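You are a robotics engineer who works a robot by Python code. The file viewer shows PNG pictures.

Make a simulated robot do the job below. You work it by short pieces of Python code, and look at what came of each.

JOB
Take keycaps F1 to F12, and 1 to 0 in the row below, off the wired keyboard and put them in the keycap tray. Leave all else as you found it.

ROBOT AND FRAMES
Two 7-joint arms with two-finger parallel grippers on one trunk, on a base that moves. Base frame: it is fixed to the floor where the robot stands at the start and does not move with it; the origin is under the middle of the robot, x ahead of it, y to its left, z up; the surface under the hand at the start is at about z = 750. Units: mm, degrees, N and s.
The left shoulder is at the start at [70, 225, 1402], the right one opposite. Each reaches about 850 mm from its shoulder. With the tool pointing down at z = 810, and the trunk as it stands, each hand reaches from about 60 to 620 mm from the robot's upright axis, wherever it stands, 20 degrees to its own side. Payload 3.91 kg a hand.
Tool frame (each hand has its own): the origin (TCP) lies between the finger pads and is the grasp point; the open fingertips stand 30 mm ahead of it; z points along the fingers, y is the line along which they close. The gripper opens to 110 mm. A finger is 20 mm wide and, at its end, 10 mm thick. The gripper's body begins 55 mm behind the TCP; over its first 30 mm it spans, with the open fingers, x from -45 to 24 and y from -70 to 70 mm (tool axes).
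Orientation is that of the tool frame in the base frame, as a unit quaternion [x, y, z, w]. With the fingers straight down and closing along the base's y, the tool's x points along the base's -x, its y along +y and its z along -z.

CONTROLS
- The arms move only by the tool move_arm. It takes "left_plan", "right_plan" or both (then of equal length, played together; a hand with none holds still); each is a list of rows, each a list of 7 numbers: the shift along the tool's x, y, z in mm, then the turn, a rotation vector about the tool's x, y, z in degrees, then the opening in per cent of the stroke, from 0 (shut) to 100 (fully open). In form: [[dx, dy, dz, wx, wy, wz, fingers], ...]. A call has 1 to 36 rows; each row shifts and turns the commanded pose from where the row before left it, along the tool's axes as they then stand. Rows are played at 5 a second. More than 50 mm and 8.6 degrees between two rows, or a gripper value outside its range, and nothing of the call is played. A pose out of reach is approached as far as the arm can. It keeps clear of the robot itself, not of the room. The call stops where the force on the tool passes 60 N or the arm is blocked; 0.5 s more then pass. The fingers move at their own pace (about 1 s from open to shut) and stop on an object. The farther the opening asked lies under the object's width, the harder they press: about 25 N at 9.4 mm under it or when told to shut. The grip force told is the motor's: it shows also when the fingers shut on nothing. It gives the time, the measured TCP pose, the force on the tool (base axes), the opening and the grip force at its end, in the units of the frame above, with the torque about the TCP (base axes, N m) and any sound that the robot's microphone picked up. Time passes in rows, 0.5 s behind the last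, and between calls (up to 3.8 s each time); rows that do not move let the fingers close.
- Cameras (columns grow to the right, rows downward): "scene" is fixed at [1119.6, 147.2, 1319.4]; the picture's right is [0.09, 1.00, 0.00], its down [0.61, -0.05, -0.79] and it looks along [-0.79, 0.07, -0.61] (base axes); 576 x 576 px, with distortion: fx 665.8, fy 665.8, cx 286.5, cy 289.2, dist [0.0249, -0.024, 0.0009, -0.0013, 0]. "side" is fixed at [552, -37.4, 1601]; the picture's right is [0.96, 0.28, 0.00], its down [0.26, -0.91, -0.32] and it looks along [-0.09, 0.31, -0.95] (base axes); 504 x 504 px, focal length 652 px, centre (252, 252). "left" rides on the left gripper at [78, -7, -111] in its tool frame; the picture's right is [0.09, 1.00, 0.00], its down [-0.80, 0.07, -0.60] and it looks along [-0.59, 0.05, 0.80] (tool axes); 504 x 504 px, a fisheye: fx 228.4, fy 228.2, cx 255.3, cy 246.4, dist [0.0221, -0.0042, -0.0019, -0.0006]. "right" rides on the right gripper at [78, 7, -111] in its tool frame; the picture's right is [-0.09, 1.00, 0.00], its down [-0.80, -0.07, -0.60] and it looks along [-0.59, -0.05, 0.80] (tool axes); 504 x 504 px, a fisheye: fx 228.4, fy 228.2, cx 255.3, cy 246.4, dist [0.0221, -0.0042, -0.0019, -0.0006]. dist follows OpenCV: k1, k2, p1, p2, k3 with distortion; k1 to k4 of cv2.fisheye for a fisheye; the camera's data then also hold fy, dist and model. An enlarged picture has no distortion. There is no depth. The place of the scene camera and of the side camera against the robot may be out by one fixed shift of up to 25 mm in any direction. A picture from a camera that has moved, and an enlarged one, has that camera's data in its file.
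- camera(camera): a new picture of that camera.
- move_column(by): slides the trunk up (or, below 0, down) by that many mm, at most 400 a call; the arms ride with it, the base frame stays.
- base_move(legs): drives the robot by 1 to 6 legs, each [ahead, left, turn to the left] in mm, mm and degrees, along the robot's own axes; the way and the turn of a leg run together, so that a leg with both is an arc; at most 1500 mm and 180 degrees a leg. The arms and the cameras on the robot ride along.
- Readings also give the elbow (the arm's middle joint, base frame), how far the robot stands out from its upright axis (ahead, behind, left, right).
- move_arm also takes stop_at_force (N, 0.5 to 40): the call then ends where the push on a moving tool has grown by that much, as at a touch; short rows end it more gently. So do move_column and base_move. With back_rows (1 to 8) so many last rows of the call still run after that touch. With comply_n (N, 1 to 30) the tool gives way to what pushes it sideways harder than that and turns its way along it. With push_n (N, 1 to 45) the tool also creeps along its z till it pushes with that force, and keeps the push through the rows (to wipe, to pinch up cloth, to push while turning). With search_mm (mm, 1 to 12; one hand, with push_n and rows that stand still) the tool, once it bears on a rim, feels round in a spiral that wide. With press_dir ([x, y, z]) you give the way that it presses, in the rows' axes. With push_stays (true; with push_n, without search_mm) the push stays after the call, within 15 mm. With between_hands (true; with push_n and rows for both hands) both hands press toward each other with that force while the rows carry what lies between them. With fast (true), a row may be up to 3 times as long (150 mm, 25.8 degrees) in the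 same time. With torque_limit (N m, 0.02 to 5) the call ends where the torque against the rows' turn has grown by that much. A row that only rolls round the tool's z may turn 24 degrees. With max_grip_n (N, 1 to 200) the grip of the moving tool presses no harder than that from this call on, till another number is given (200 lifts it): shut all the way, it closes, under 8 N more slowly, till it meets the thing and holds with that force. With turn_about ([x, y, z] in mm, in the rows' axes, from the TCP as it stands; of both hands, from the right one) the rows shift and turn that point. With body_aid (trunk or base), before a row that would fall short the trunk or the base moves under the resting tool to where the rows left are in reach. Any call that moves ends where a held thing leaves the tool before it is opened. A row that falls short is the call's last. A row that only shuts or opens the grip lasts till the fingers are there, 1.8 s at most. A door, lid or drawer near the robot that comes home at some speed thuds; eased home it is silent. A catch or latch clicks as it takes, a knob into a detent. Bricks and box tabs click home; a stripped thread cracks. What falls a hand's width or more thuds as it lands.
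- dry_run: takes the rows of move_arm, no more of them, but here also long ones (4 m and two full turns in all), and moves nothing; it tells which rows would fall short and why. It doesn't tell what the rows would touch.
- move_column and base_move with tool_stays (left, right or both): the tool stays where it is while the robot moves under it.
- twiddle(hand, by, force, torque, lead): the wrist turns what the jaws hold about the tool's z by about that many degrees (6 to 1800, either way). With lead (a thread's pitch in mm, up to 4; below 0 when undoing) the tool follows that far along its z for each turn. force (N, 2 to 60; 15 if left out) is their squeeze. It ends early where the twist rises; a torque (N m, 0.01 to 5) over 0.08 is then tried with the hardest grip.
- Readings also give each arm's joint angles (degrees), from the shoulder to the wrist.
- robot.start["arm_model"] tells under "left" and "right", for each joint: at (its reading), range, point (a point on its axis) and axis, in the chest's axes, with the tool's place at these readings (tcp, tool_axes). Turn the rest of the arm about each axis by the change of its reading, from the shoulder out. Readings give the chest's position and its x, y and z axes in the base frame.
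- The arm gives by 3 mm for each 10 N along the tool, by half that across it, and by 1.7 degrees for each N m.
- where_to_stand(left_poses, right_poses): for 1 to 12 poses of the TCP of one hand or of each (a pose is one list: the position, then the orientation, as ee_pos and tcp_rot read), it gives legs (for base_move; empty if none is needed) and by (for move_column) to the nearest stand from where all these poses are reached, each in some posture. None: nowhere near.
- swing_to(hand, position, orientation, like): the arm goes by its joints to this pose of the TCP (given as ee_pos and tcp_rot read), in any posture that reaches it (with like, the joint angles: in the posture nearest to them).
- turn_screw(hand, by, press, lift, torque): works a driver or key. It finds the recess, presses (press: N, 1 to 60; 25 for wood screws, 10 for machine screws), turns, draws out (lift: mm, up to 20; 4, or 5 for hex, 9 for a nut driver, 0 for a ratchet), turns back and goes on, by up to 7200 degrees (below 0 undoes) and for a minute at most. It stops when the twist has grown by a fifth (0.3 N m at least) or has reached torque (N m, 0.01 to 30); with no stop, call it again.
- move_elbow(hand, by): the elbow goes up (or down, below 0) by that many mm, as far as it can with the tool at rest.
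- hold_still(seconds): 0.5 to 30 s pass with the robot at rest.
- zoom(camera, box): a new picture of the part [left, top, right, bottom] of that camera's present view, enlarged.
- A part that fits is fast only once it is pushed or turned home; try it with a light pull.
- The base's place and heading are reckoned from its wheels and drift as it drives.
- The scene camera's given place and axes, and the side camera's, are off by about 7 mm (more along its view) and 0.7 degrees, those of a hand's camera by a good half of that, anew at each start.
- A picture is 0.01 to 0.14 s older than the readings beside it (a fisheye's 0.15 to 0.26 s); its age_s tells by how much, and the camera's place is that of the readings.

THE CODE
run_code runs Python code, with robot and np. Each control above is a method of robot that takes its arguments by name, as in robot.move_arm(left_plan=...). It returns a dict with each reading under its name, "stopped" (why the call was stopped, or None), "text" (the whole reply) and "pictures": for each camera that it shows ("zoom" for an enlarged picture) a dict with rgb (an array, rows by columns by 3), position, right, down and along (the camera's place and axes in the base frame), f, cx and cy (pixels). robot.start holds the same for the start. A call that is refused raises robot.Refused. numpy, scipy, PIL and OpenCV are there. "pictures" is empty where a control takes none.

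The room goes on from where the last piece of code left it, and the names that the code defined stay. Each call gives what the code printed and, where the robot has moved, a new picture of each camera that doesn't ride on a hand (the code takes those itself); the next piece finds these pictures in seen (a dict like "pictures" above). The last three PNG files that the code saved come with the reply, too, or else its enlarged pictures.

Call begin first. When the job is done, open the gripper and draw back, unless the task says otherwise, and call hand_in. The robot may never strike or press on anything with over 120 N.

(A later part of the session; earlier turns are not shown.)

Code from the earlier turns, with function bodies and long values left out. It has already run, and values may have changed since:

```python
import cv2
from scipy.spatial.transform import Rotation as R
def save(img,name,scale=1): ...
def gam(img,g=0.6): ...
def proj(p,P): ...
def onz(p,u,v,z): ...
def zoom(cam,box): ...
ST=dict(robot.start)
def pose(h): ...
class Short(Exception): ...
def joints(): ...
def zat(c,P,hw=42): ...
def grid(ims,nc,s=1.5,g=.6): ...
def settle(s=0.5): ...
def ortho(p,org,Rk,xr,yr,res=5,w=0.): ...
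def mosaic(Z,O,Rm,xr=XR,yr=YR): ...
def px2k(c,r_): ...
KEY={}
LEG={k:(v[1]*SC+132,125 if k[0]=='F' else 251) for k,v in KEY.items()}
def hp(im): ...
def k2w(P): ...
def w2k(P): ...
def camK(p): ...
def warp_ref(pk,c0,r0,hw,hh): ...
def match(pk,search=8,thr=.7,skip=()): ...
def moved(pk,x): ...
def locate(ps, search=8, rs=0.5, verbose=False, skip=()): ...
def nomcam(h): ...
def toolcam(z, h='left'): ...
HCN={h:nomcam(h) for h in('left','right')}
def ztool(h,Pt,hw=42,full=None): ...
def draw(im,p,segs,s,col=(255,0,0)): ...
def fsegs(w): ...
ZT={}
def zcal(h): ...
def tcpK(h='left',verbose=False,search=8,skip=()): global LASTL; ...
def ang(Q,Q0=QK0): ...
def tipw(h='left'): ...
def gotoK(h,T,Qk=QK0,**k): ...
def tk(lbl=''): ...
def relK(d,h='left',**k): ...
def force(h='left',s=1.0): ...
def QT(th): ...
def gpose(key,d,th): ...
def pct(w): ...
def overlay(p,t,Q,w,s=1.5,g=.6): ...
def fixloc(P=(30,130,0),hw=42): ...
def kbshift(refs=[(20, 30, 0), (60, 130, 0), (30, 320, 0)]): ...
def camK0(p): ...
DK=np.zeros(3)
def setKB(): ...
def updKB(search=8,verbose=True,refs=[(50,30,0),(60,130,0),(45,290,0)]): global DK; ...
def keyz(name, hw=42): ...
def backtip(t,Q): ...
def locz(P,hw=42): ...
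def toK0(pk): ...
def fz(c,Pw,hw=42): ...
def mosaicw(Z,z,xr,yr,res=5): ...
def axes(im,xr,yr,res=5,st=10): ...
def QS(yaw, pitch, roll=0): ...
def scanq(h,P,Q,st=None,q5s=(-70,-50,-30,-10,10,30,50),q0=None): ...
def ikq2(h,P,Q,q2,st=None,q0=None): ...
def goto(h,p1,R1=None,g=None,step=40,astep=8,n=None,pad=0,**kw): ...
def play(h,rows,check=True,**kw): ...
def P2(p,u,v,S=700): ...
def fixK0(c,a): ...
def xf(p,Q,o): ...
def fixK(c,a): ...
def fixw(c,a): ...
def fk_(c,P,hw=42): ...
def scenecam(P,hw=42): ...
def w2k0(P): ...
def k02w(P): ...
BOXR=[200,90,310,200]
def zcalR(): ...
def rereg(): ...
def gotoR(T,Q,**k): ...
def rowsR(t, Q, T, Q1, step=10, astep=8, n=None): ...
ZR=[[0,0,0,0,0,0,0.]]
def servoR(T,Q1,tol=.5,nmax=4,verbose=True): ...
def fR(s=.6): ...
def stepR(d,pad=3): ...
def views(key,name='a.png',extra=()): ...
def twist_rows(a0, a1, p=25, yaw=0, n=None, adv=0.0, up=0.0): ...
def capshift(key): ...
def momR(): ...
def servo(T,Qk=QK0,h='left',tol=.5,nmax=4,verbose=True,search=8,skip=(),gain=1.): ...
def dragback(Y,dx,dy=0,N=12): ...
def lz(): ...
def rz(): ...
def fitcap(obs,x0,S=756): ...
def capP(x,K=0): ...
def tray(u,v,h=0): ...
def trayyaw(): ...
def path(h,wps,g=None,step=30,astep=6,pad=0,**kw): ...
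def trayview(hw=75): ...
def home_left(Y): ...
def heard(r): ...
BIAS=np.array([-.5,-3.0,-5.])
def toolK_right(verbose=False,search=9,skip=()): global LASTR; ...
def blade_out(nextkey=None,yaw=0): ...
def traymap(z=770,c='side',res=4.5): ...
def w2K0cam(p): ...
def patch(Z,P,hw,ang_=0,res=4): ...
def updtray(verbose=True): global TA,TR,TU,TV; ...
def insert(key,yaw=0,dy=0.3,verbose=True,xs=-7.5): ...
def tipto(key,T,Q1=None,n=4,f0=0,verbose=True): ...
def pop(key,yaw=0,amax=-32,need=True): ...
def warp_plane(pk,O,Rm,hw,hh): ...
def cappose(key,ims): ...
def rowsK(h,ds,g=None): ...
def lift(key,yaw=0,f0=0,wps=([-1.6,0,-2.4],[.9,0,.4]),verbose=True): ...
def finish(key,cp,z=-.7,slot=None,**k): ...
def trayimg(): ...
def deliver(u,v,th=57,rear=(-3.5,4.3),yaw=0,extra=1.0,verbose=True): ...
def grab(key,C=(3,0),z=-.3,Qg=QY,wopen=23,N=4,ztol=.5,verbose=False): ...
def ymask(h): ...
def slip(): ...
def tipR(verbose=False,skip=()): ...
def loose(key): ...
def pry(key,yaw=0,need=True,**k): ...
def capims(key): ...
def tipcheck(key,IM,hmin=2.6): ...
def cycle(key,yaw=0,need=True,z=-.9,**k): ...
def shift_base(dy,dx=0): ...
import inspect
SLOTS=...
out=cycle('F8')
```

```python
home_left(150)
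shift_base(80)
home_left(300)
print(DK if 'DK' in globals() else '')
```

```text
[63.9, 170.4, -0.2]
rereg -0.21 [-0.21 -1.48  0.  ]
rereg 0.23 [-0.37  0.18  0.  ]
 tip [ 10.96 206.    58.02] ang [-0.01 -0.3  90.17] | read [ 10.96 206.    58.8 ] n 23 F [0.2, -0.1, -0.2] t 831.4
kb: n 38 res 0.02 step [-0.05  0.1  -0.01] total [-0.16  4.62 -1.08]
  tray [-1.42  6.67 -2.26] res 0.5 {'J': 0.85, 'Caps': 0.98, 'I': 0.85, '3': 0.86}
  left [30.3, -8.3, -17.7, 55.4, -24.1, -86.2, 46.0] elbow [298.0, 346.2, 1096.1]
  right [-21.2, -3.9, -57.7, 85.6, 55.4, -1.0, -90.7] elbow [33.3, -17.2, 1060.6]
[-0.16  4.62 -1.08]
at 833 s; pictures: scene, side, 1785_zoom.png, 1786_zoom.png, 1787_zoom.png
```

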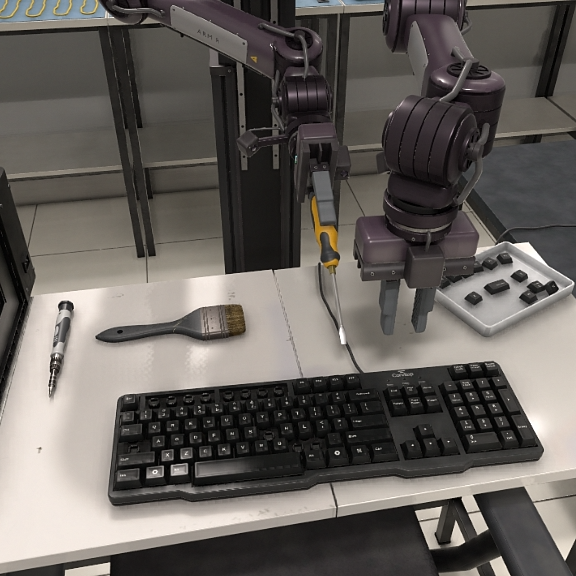

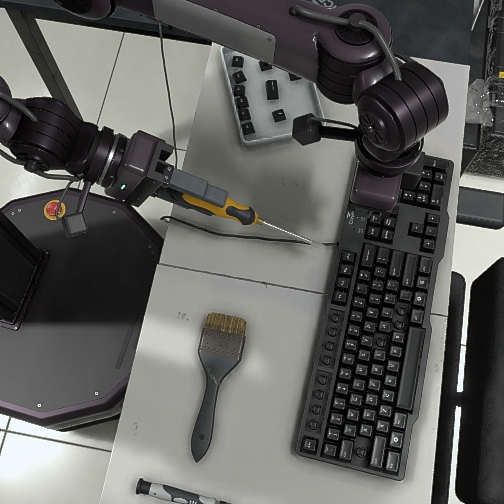

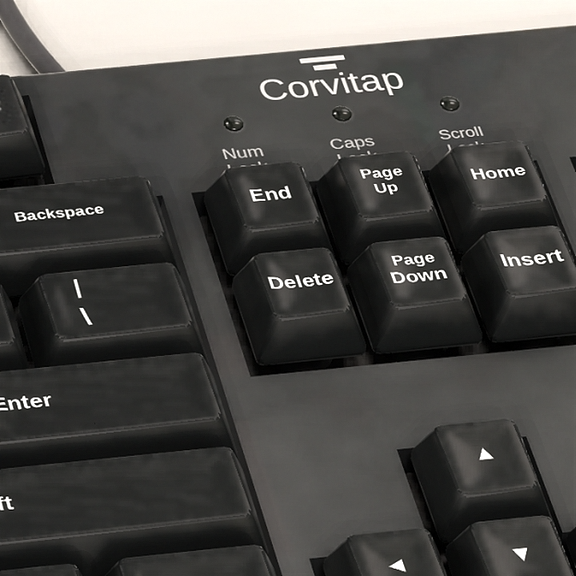

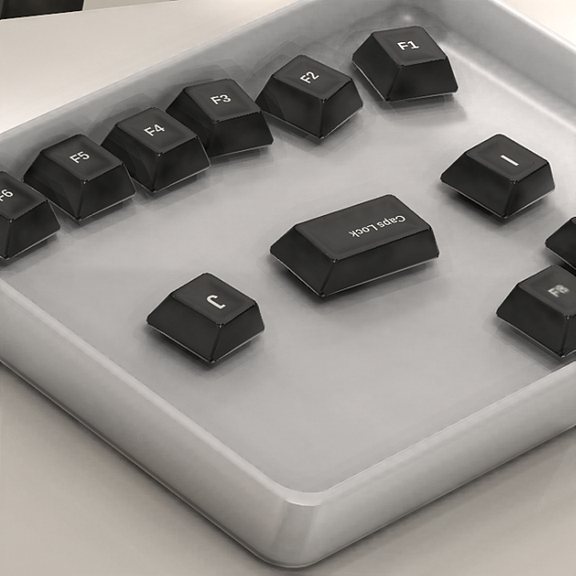

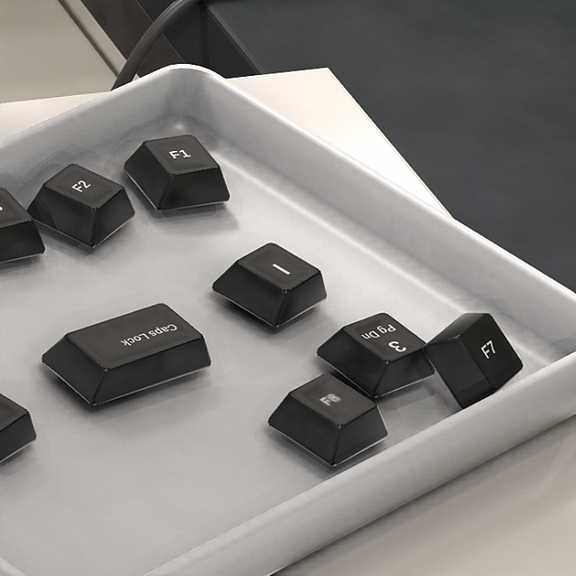

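```python
out=cycle('F9'); save(grid(out,3,1.0,.6),'a.png')
```

```text
F9
  rest [-12.31   0.68  -8.31] [ 0.07 -0.04  0.99]
  in   [-7.56  0.43 -8.98] [ 0.06 -0.64  1.49]
  !! heard: pop
  lift [[-7.9, 1.4, -8.9], [-6.7, 1.4, -9.3], [-3.2, 1.0, -5.4], [-1.6, -0.4, -3.0], [0.9, 0.7, 1.1]]
kb: n 38 res 0.01 step [-0.    0.01  0.  ] total [-0.17  4.63 -1.07]
  cap {'score': 0.98, 'err': 0.03, 'th': 60, 'roll': 0, 'c': array([10.2,  0.4,  0.6]), 'bm': array([-0.1, -8.5,  4.5]), 'bp': array([-0.1,  9.3,  4.5]), 'f': array([  8.8,   0.4, -10.9])}
  grab at [ 4.38  0.15 -0.95] w 17.4 g 4.2 F [0.53, -0.14, 0.32]
  lifted w 17.4 g 4.2
  at tray [ 83.5 104. ] err [0.16 0.59 0.4 ] [-0.5, 0.4, -0.3] 17.4
  tray [-1.41  6.67 -2.23] res 0.3 {'J': 0.85, 'Caps': 0.98, 'I': 0.85, '3': 0.86}
at 883 s; pictures: scene, side, a.png
```

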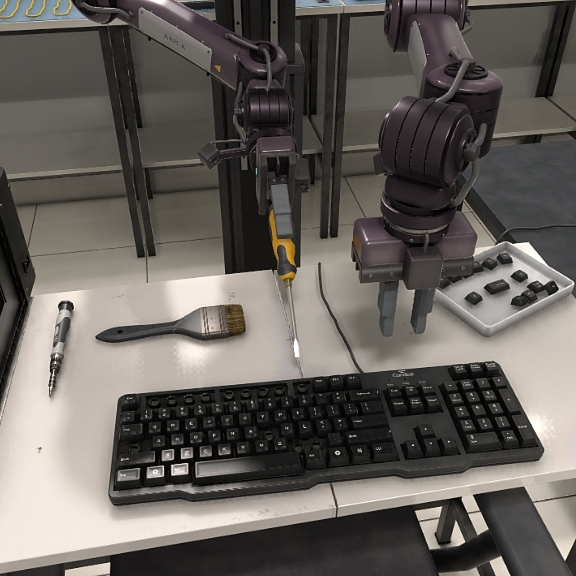

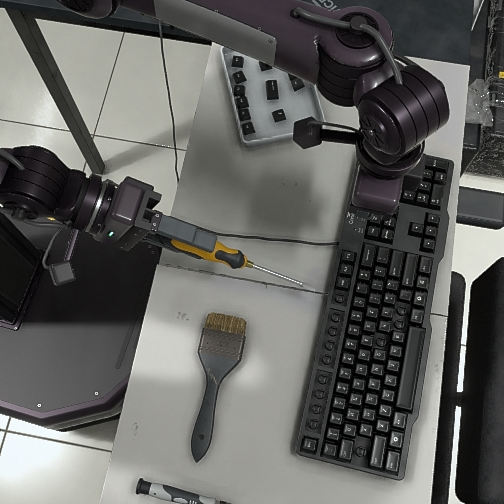

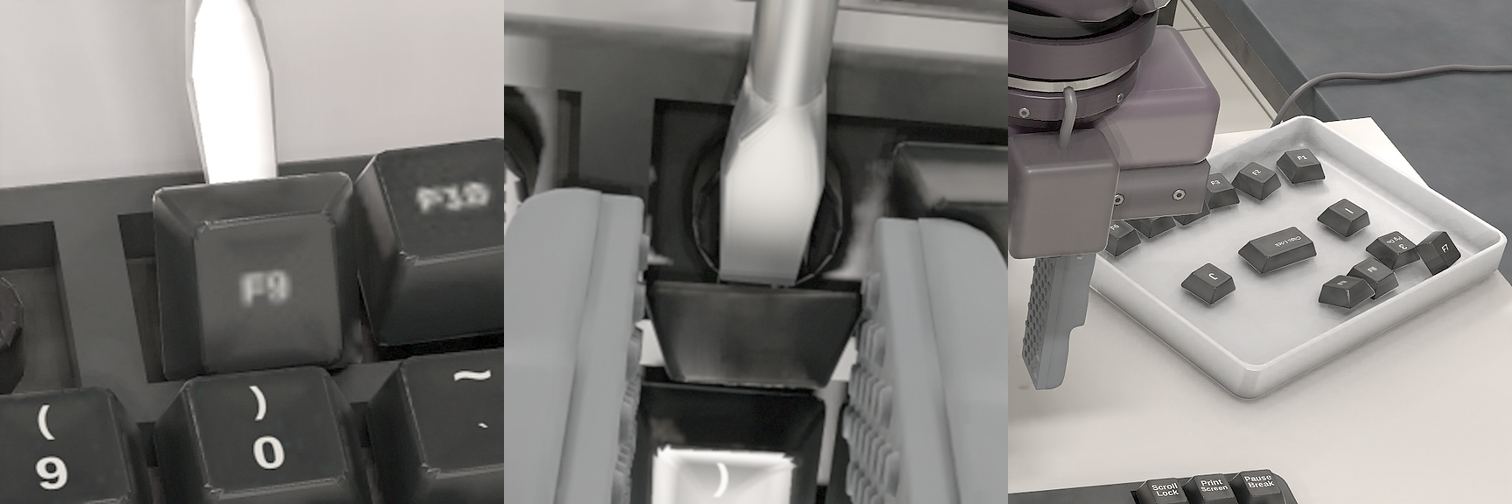

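```python
SLOTS[0]=(62.5,107);SLOTS[1]=(43.5,107)
out=cycle('F10'); save(grid(out,3,1.0,.6),'a.png')
```

```text
F10
  rest [-11.21   1.24  -8.29] [ 0.14 -0.24  0.9 ]
Traceback (most recent call last):
  File "code84", line 17, in pry
    t,Q,f0=insert(key,yaw)
           ~~~~~~^^^^^^^^^
  File "code77", line 65, in insert
    relK([d,np.clip(dy+d*ty*0-(t-K)[1],-1,1+d*ty),dz],h='right',n=3,pad=3); f=fR(.6)-f0; t,Q=tipR(skip=sk)
                                                                                             ~~~~^^^^^^^^^
  File "code84", line 10, in tipR
    p,Q=toolK_right(verbose,skip=skip); s=slip()
        ~~~~~~~~~~~^^^^^^^^^^^^^^^^^^^
  File "code72", line 9, in toolK_right
    else: raise Short('no match')
          ^^^^^^^^^^^^^^^^^^^^^^^
Short: no match
at 893 s; pictures: scene, side, 1901_zoom.png, 1902_zoom.png, 1905_zoom.png
```

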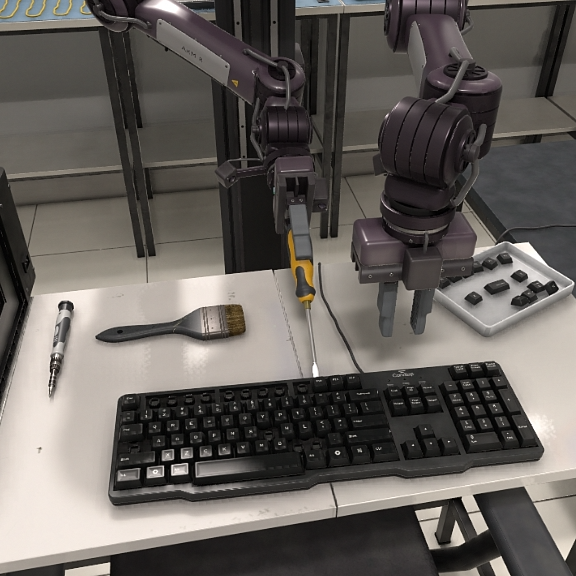

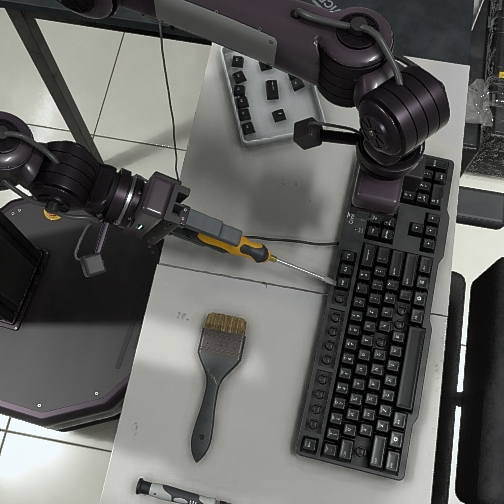

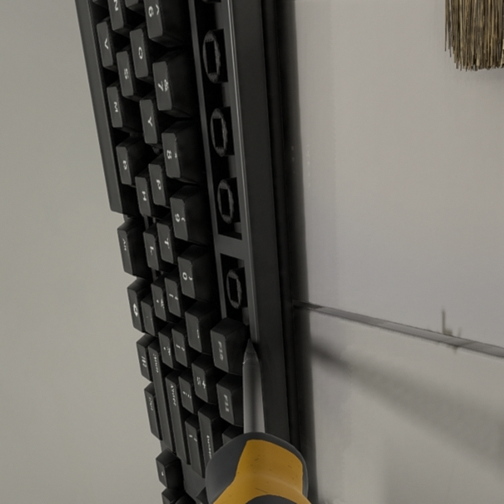

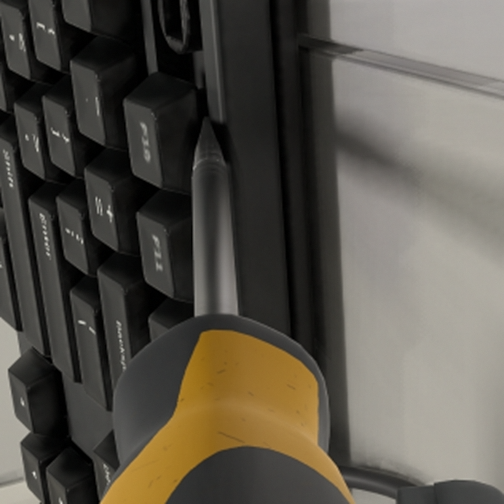

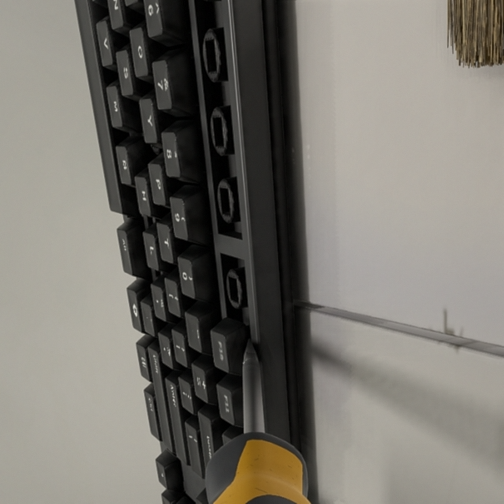

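```python
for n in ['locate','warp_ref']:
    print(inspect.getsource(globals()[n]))
print(BOXR,BIAS)
z=zoom('right',BOXR); z['position']=z['position']+pose('right')[1].apply(BIAS)
L=locate(z,search=9,verbose=True,skip=('F10',))
print(L['e'] if L else None)
pk=L['pk'][0]
print([(a[0],round(a[3],2)) for a in match(pk,3,thr=.3)])
save(cv2.resize(gam(z['rgb'],.6),None,fx=2,fy=2),'a.png')
```

```text
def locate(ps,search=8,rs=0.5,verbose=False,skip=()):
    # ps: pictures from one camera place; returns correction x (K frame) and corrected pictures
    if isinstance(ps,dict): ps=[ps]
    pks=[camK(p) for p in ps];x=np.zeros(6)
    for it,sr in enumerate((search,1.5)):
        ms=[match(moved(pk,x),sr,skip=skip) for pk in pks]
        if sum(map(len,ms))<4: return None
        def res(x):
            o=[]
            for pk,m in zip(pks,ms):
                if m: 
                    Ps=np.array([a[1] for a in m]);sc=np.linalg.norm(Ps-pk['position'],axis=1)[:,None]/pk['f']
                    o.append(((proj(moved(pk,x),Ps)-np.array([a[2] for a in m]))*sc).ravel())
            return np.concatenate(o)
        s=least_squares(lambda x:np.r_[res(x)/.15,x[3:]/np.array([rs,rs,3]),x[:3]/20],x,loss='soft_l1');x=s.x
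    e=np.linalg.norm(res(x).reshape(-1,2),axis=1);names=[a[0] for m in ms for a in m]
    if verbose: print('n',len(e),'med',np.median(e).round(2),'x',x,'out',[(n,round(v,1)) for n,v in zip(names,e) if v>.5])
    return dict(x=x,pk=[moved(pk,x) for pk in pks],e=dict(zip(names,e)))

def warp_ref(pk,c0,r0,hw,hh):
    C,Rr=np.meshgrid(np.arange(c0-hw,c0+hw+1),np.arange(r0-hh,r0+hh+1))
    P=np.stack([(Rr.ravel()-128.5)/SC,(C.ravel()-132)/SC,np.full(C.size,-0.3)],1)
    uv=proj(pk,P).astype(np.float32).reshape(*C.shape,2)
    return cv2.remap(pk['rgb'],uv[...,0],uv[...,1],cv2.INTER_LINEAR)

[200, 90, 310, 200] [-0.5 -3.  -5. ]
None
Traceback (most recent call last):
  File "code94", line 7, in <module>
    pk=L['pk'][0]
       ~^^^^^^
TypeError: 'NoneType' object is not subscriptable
at 893 s; pictures: 1907_zoom.png
```

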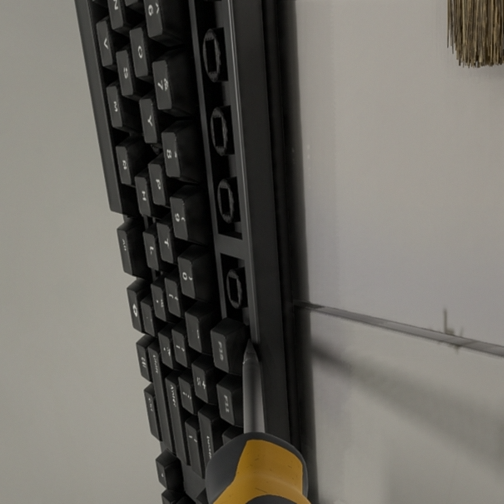

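```python
pk=camK(z)
for sr in (9,):
    ms=match(pk,sr,thr=.3)
    for n,P,uv,s in ms: print(n,round(s,2),(uv-proj(pk,P)[0]).round(1))
print(LASTR['x'],{k:round(v,2) for k,v in LASTR['e'].items()})
im,m=ortho(pk,np.zeros(3),np.eye(3),(-20,90),(90,280),5,w=-.3)
save(gam(im,.6),'a.png')
```

```text
F10 0.39 [ -7.6 -20.1]
F11 0.45 [9.1 4.9]
F12 0.52 [  3.7 -14.2]
8 0.5 [-4.1 13.7]
9 0.52 [-4.6 12.7]
0 0.53 [-4.1 13.4]
~ 0.54 [ 4.5 13.9]
= 0.4 [-3.2 15.9]
Enter 0.32 [ 0.7 18.3]
ShR 0.37 [5.8 4.9]
O 0.67 [  0.1 -26.8]
Y 0.73 [  0.3 -22.5]
P 0.68 [  0.4 -16.5]
T 0.69 [ -7.5 -23. ]
[ 0.64 [-4.2 14.9]
] 0.62 [ 5.4 11.2]
; 0.54 [-4.6 14.3]
S 0.64 [ 4.2 -7.5]
H 0.75 [4.7 1. ]
L 0.79 [5.1 6.4]
< 0.53 [4.6 5.7]
> 0.44 [4.8 8.8]
V 0.71 [  0.3 -24.6]
M 0.68 [  0.3 -20.7]
B 0.45 [3.3 0.8]
[-0.04 -2.58  0.21 -0.11  0.35  0.13] {'F11': np.float64(0.11), '7': np.float64(0.04), '8': np.float64(0.06), '9': np.float64(0.02), '0': np.float64(0.02), '~': np.float64(0.06), '\\': np.float64(0.04), 'O': np.float64(0.04), 'Y': np.float64(0.01), 'P': np.float64(0.06), 'T': np.float64(0.03), '[': np.float64(0.02), ']': np.float64(0.04), ';': np.float64(0.04), 'H': np.float64(0.02), 'L': np.float64(0.08), 'V': np.float64(0.0), 'M': np.float64(0.07), 'B': np.float64(0.11)}
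at 893 s; pictures: a.png
```

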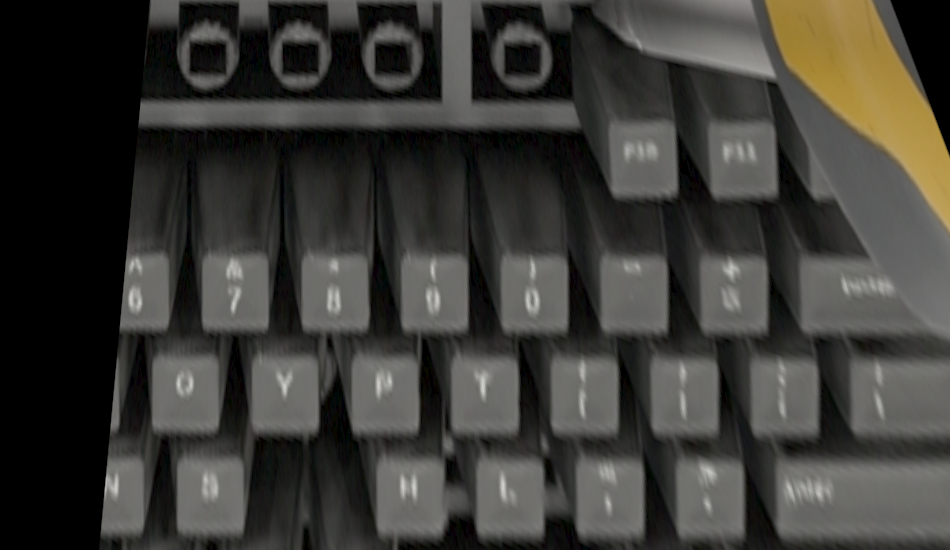

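```python
DZR=0.
def toolK_right(verbose=False,search=9,skip=()):
    global LASTR,DZR
    z0=zoom('right',BOXR); p0=z0['position']+pose('right')[1].apply(BIAS)
    ok=False
    for dz in (DZR,DZR+2.5,DZR-2.5,DZR+5,DZR-5,0):
        z=dict(z0); z['position']=p0+[0,0,dz]
        L=locate(z,search=search,verbose=verbose,skip=skip)
        if L is not None and len(L['e'])>=8 and np.median(list(L['e'].values()))<.15: ok=True; break
    if not ok: raise Short('no match')
    pk=L['pk'][0]; M=np.stack([pk[k] for k in('right','down','along')],1)@ZT['right'].T
    Q=R.from_matrix(M); LASTR=L
    # height offset that would have centred the search
    pk0=camK(dict(z0,position=p0)); t=pk['position']+180*pk['along']
    P=np.mean([px2k(*LEG[n]) for n in L['e']],0); uv=proj(pk,P)[0]
    DZR=float(np.clip(min(np.arange(-8,8.1,.5),key=lambda d:abs(onz(dict(pk0,position=pk0['position']+[0,0,d]),*uv,0)[0]-P[0])),-8,8))
    return pk['position']-Q.apply(HCN['right']['position']),Q
t,Q=tipR(verbose=True,skip=('F10',)); print(t-KEY['F10'],DZR,ang(Q,QS(0,25)))
t,Q=tipR(verbose=True,skip=('F10',)); print(t-KEY['F10'],DZR)
print(fR(.8)); updKB()
views('F10')
```

```text
n 21 med 0.04 x [ 1.06 -3.52 -0.14 -0.11  0.32  0.03] out []
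[-7.43 -0.41 -9.11] -4.5 [-0.06 -0.25 -0.39]
n 21 med 0.04 x [ 1.04 -3.51  1.87 -0.11  0.32  0.03] out []
[-7.45 -0.41 -9.11] -4.5
[ 0.54 -0.28  0.81]
kb: n 38 res 0.01 step [-0.21  0.43 -0.04] total [-0.37  5.07 -1.12]
at 894 s; pictures: scene, side, a.png
```

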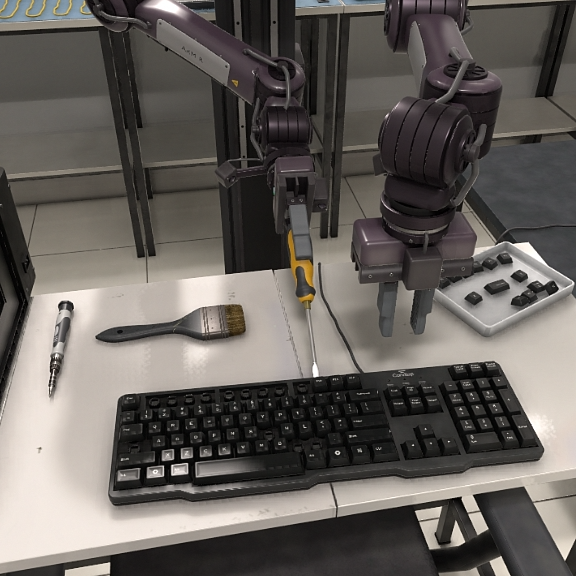

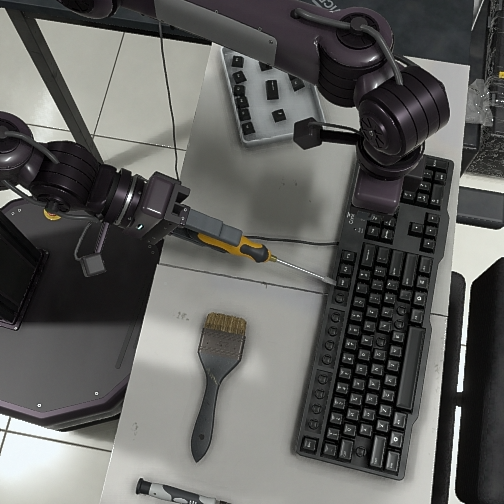

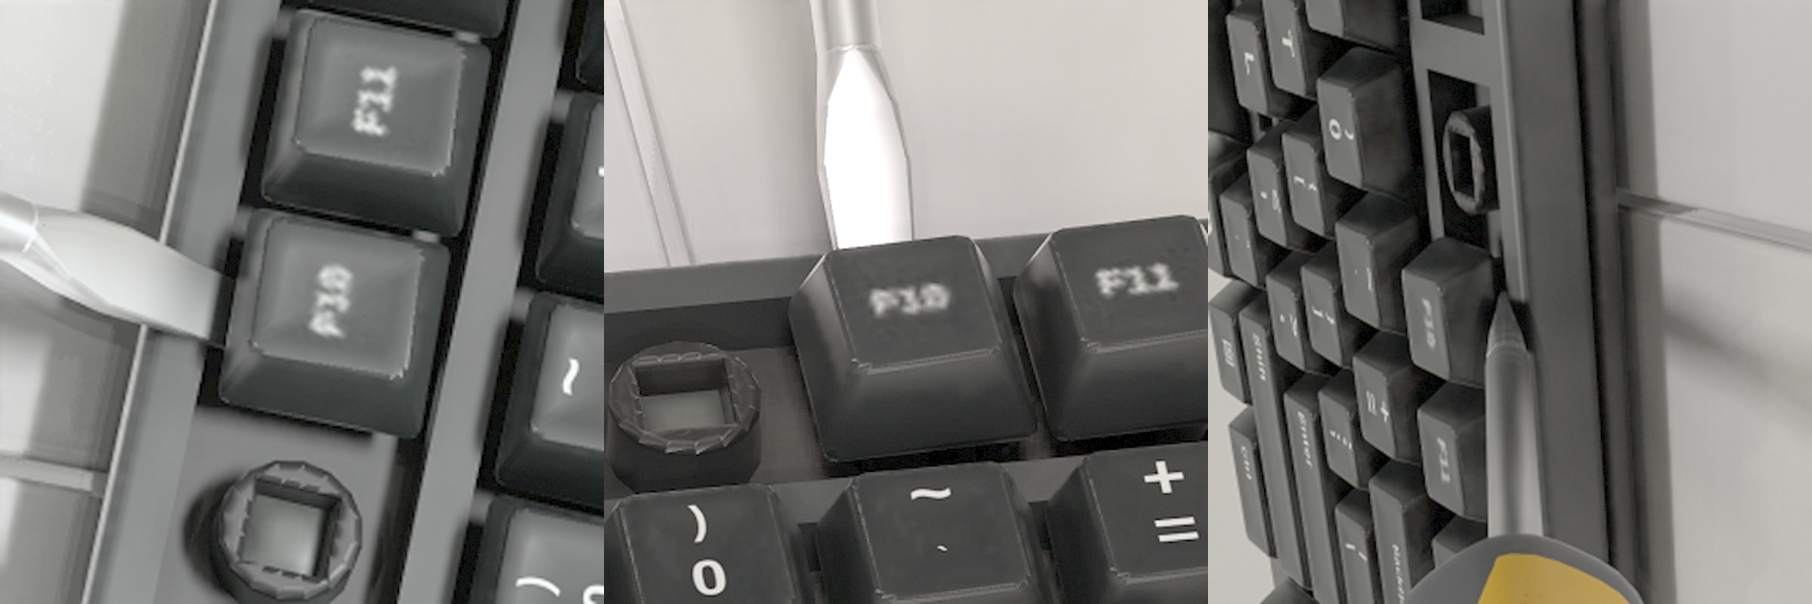

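```python
key='F10'
f0=fR(1.)-np.array([.3,-.2,1.3])
ok=pop(key); print(ok)
if not ok and not loose(key): views(key); raise Short('no pop')
lift(key,0,f0)
cp,IM=tipcheck(key,capims(key))
IM2=finish(key,cp,z=-.9)
save(grid([IM[1],IM2[1],trayimg()],3,1.0,.6),'a.png')
```

```text
!! heard: pop
True
  lift [[-7.6, 1.3, -9.0], [-6.9, 0.5, -9.2], [-5.9, -0.1, -9.6], [-3.3, -0.5, -6.7], [-2.4, 0.5, -4.2], [-1.8, -0.0, -2.6], [1.1, -1.0, 0.8]]
kb: n 40 res 0.02 step [-0.01 -0.    0.  ] total [-0.38  5.06 -1.12]
  cap {'score': 0.98, 'err': 0.06, 'th': 60, 'roll': 0, 'c': array([10.3,  0.6,  0.7]), 'bm': array([-0.1, -8.3,  4.6]), 'bp': array([-0.1,  9.5,  4.6]), 'f': array([  8.8,   0.6, -10.8])}
  grab at [ 4.64  0.15 -0.73] w 17.2 g 5.4 F [0.18, -0.3, 0.58]
  lifted w 17.2 g 5.1
  at tray [ 62.5 104. ] err [ 1.06 -0.55  0.7 ] [-0.9, -0.8, -0.6] 17.2
  tray [-1.4   6.67 -2.2 ] res 0.3 {'J': 0.85, 'Caps': 0.98, 'I': 0.85, '3': 0.87}
at 934 s; pictures: scene, side, a.png
```

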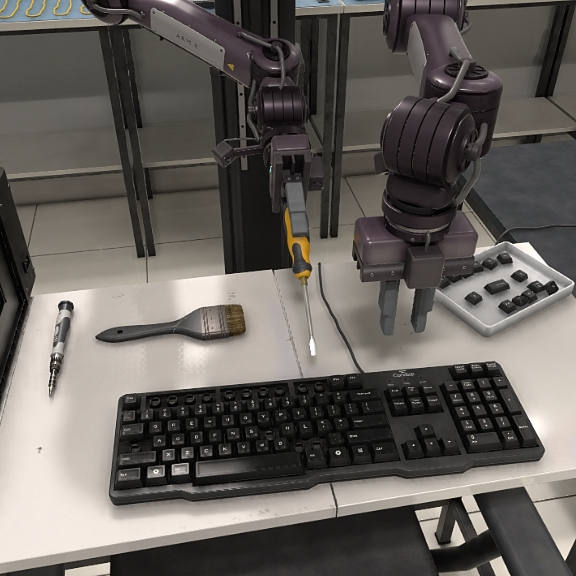

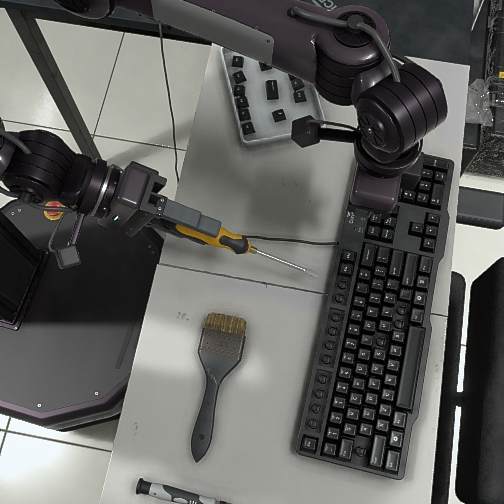

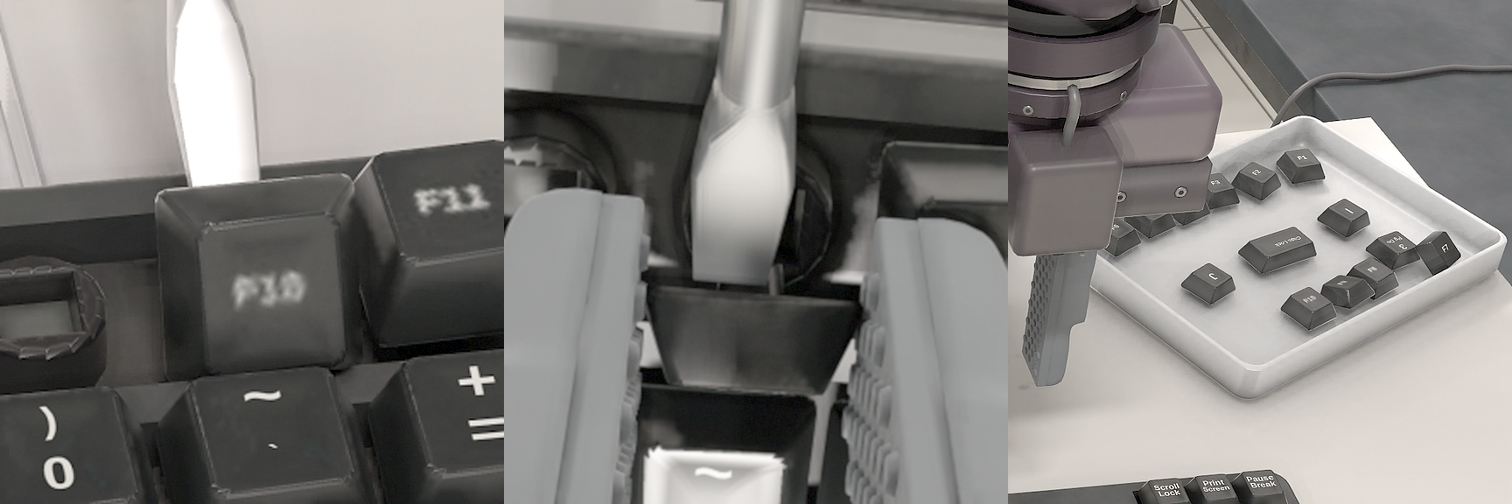

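```python
out=cycle('F11'); save(grid(out,3,1.0,.6),'a.png')
```

```text
F11
  rest [-12.64   0.1   -8.37] [0.42 0.34 1.08]
  in   [-7.67  0.27 -8.99] [ 1.07 -0.2   1.89]
  !! heard: pop
  lift [[-8.0, 1.0, -8.9], [-6.8, 0.4, -9.3], [-3.8, -0.3, -4.1], [-0.6, 0.6, -2.4], [0.2, 0.1, -0.2]]
kb: n 40 res 0.02 step [-0.32  0.71 -0.08] total [-0.68  5.78 -1.2 ]
  cap {'score': 0.97, 'err': 0.1, 'th': 52, 'roll': 0, 'c': array([9.5, 0.3, 0.8]), 'bm': array([-1.3, -8.6,  3.2]), 'bp': array([-1.3,  9.2,  3.2]), 'f': array([  9.7,   0.3, -10.8])}
  grab at [ 2.66  0.42 -0.97] w 17.4 g 3.3 F [-0.19, -0.42, 0.27]
  lifted w 17.4 g 3.4
  at tray [ 43.5 104. ] err [ 1.03 -0.87 -1.  ] [0.2, -0.7, -0.9] 17.4
  tray [-1.4   6.67 -2.17] res 0.3 {'J': 0.84, 'Caps': 0.98, 'I': 0.85, '3': 0.87}
at 982 s; pictures: scene, side, a.png
```

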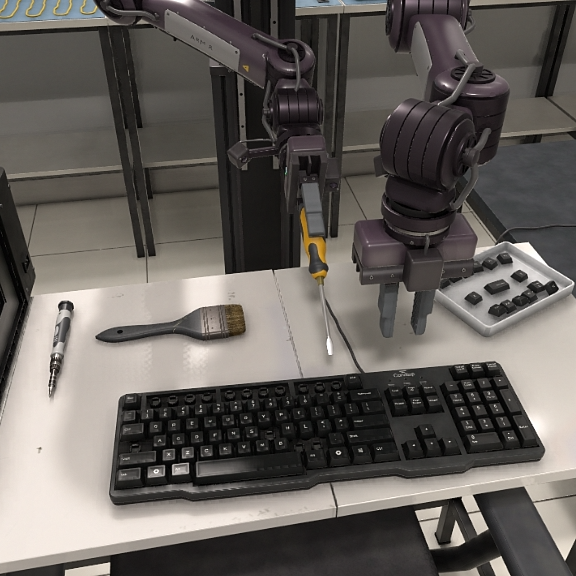

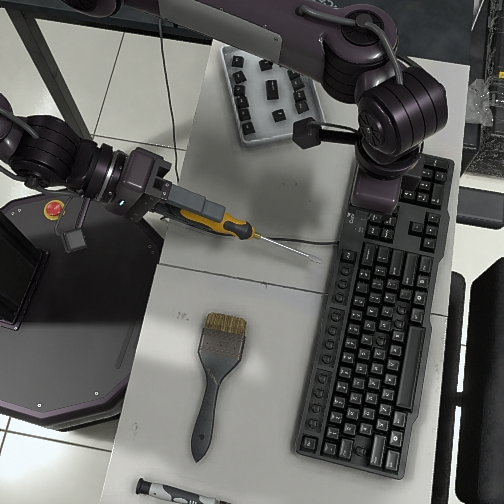

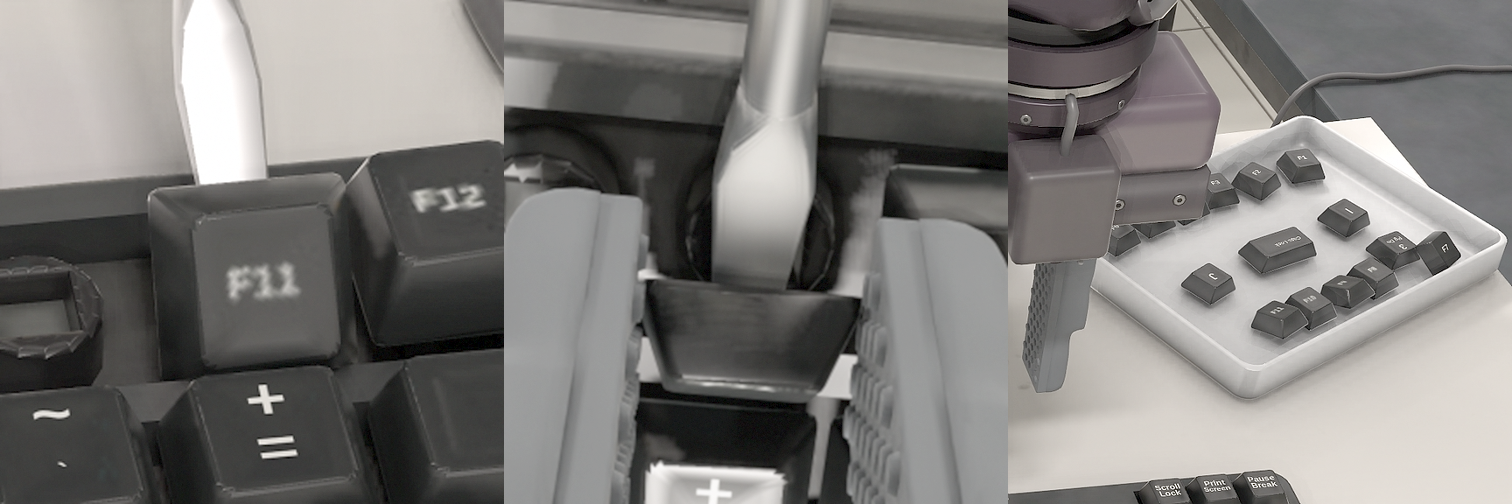

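```python
out=cycle('F12'); save(grid(out,3,1.0,.6),'a.png')
```

```text
F12
  rest [-10.92   0.9   -8.31] [-0.15  0.4   1.04]
  in   [-7.89  0.59 -8.9 ] [-0.05  0.4   1.62]
  !! heard: pop
  lift [[-7.7, 0.9, -9.0], [-6.9, 1.0, -9.3], [-6.0, -0.4, -9.6], [-3.2, -0.6, -5.5], [-1.2, -0.4, -2.5], [1.1, 0.2, 0.5]]
kb: n 40 res 0.01 step [-0.15  0.36 -0.04] total [-0.83  6.14 -1.24]
  cap {'score': 0.97, 'err': 0.13, 'th': 60, 'roll': 0, 'c': array([10.2,  0.5,  0.6]), 'bm': array([-0.1, -8.4,  4.5]), 'bp': array([-0.1,  9.4,  4.5]), 'f': array([  8.8,   0.5, -10.9])}
  grab at [ 4.14  0.15 -0.34] w 17.4 g 4.3 F [-0.11, -0.17, -0.24]
  lifted w 17.4 g 4.1
  at tray [ 25.5 104. ] err [-0.41 -0.43  2.7 ] [0.0, 0.2, 0.5] 17.4
  tray [-1.39  6.68 -2.15] res 0.3 {'J': 0.84, 'Caps': 0.98, 'I': 0.85, '3': 0.87}
at 1027 s; pictures: scene, side, a.png
```

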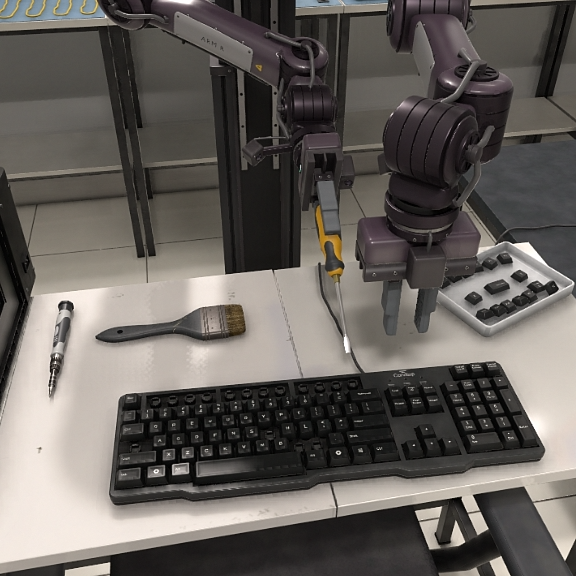

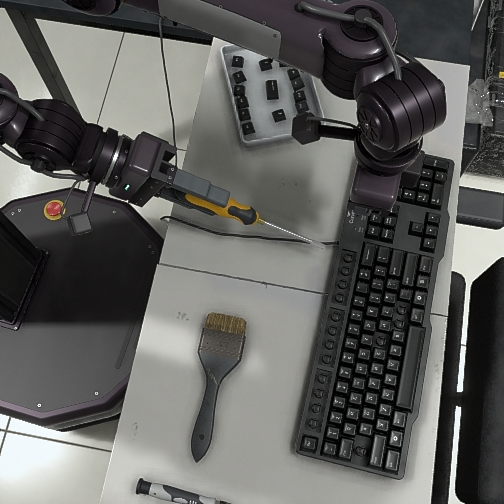

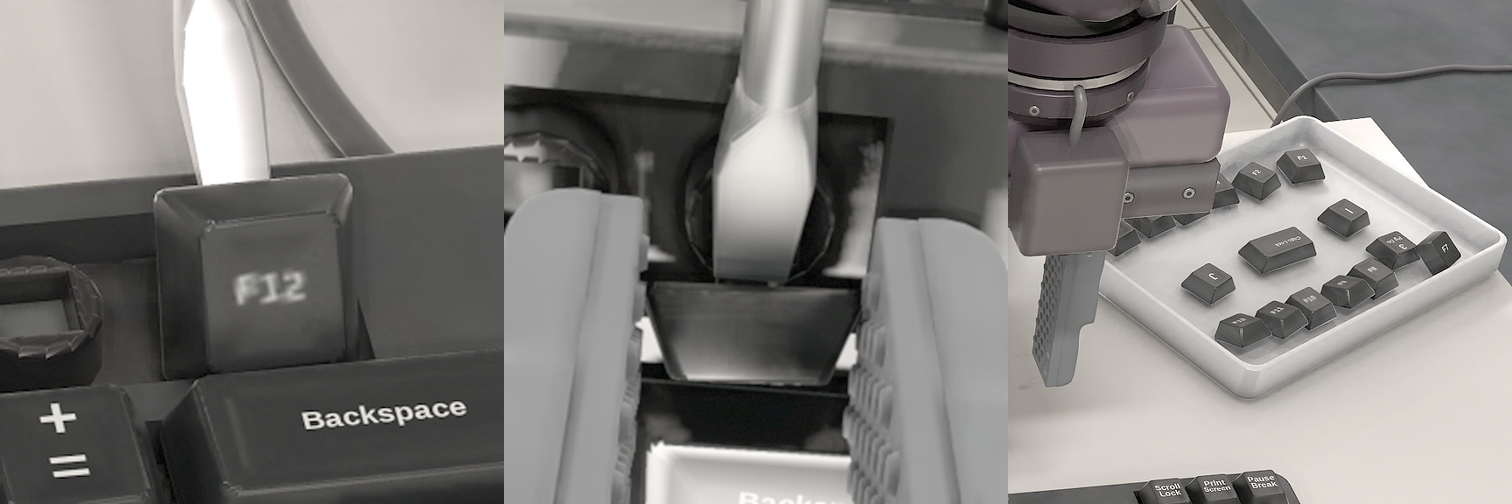

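```python
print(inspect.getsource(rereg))
shift_base(-85)
home_left(240)
shift_base(-82)
home_left(170)
print(ST['robot x, y, heading'], KEY['1'],KEY['2'],KEY['0'], k2w(KEY['1']))
t,Q=tipR(verbose=True); print(t)
save(grid([fk_('side',KEY['1']+[0,10,0],35),fk_('scene',KEY['1']+[0,10,0],35)],2,1.4,.55),'a.png')
```

```text
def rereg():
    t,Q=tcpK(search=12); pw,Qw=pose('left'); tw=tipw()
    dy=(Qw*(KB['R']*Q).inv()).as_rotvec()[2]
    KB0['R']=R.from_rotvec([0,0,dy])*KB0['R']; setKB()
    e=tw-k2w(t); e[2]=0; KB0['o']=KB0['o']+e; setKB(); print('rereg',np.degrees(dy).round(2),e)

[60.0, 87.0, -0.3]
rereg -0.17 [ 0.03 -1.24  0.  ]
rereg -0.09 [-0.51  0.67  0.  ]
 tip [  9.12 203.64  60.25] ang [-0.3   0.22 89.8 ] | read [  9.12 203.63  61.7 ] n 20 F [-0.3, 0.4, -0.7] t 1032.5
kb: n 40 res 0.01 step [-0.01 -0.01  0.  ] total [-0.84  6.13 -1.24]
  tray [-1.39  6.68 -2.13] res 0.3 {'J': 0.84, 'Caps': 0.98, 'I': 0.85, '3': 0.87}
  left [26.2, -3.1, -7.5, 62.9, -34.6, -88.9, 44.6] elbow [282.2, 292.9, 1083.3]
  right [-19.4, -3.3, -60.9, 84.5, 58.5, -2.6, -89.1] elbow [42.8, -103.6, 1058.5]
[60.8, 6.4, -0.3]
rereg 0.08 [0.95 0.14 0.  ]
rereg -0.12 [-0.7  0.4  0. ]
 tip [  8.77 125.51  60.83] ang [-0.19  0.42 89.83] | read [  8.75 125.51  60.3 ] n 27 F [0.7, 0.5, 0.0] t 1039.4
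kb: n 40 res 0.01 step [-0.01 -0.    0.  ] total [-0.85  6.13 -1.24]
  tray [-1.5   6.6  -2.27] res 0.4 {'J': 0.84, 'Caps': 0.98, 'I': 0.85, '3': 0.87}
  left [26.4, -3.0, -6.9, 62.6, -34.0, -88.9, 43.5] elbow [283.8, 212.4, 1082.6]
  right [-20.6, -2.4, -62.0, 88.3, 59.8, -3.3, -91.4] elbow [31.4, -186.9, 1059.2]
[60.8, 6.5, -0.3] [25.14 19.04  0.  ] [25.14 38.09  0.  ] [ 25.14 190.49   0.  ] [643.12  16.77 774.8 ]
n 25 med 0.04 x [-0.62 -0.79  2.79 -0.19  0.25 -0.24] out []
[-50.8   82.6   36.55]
at 1040 s; pictures: scene, side, a.png
```

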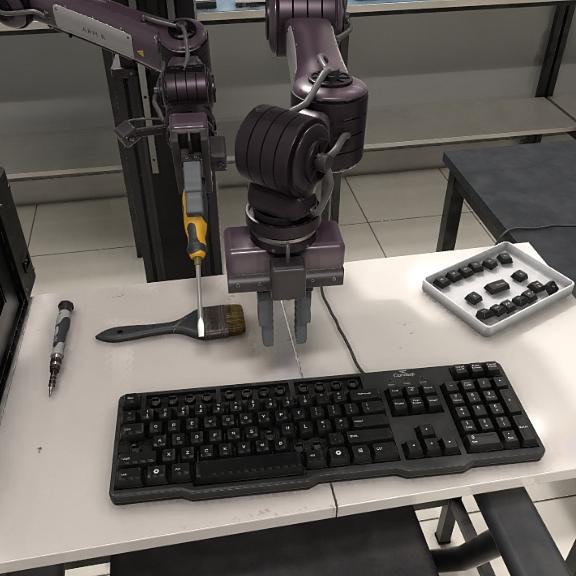

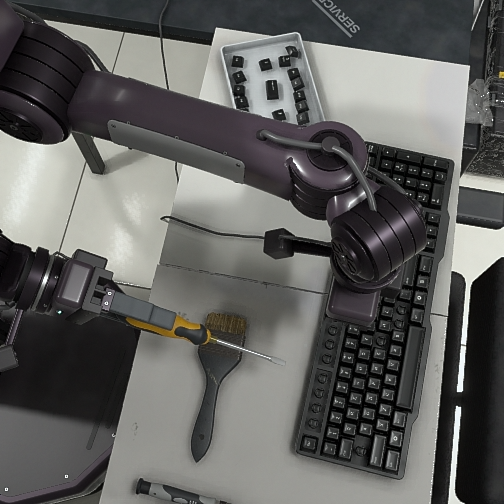

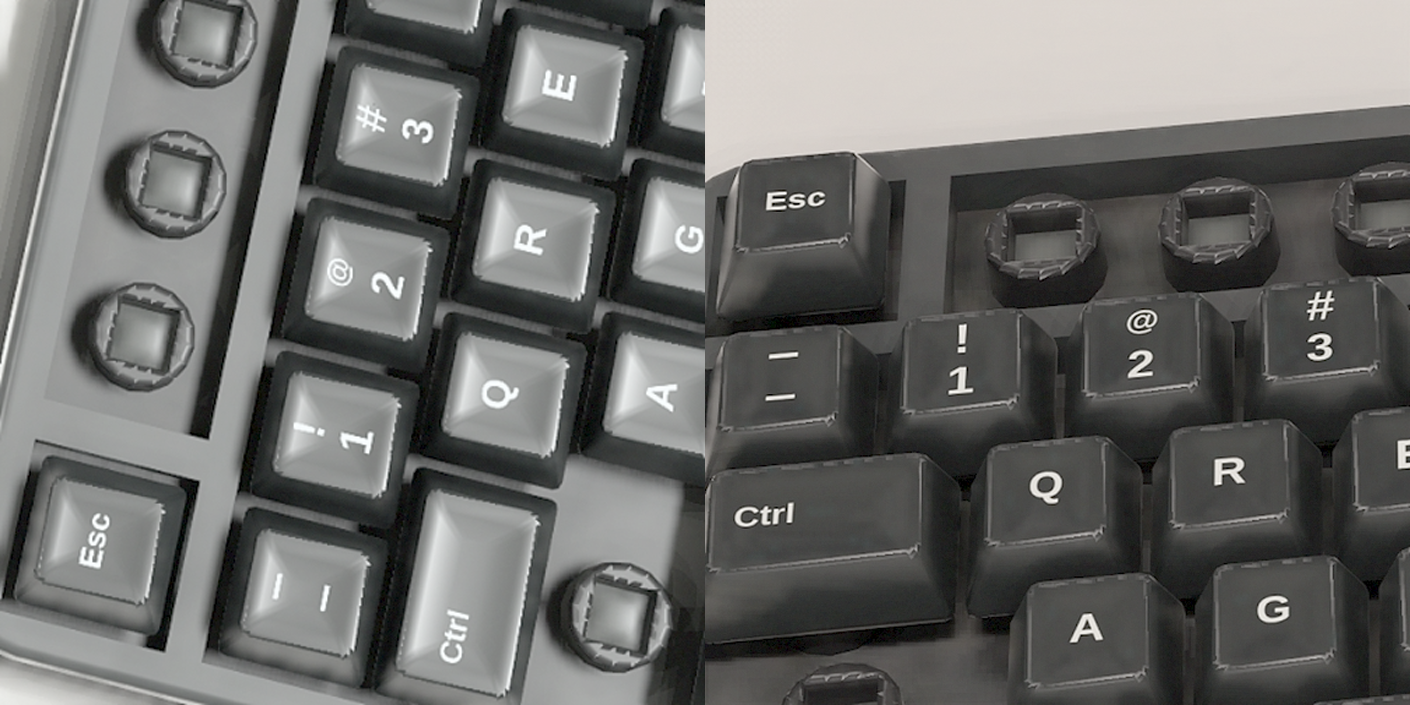

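```python
key='1'; K=KEY[key]
t,Q=tipR(); play('right',rowsR(t,Q,K+[-30,0,12],QS(0,25),step=15)+ZR*2)
t,Q,f0=insert(key)
views(key)
```

```text
rest [-11.83   1.    -8.37] [-0.57 -0.3   1.12]
  in   [-7.68 -0.39 -8.86] [ 0.62 -0.43  1.23]
at 1055 s; pictures: scene, side, a.png
```

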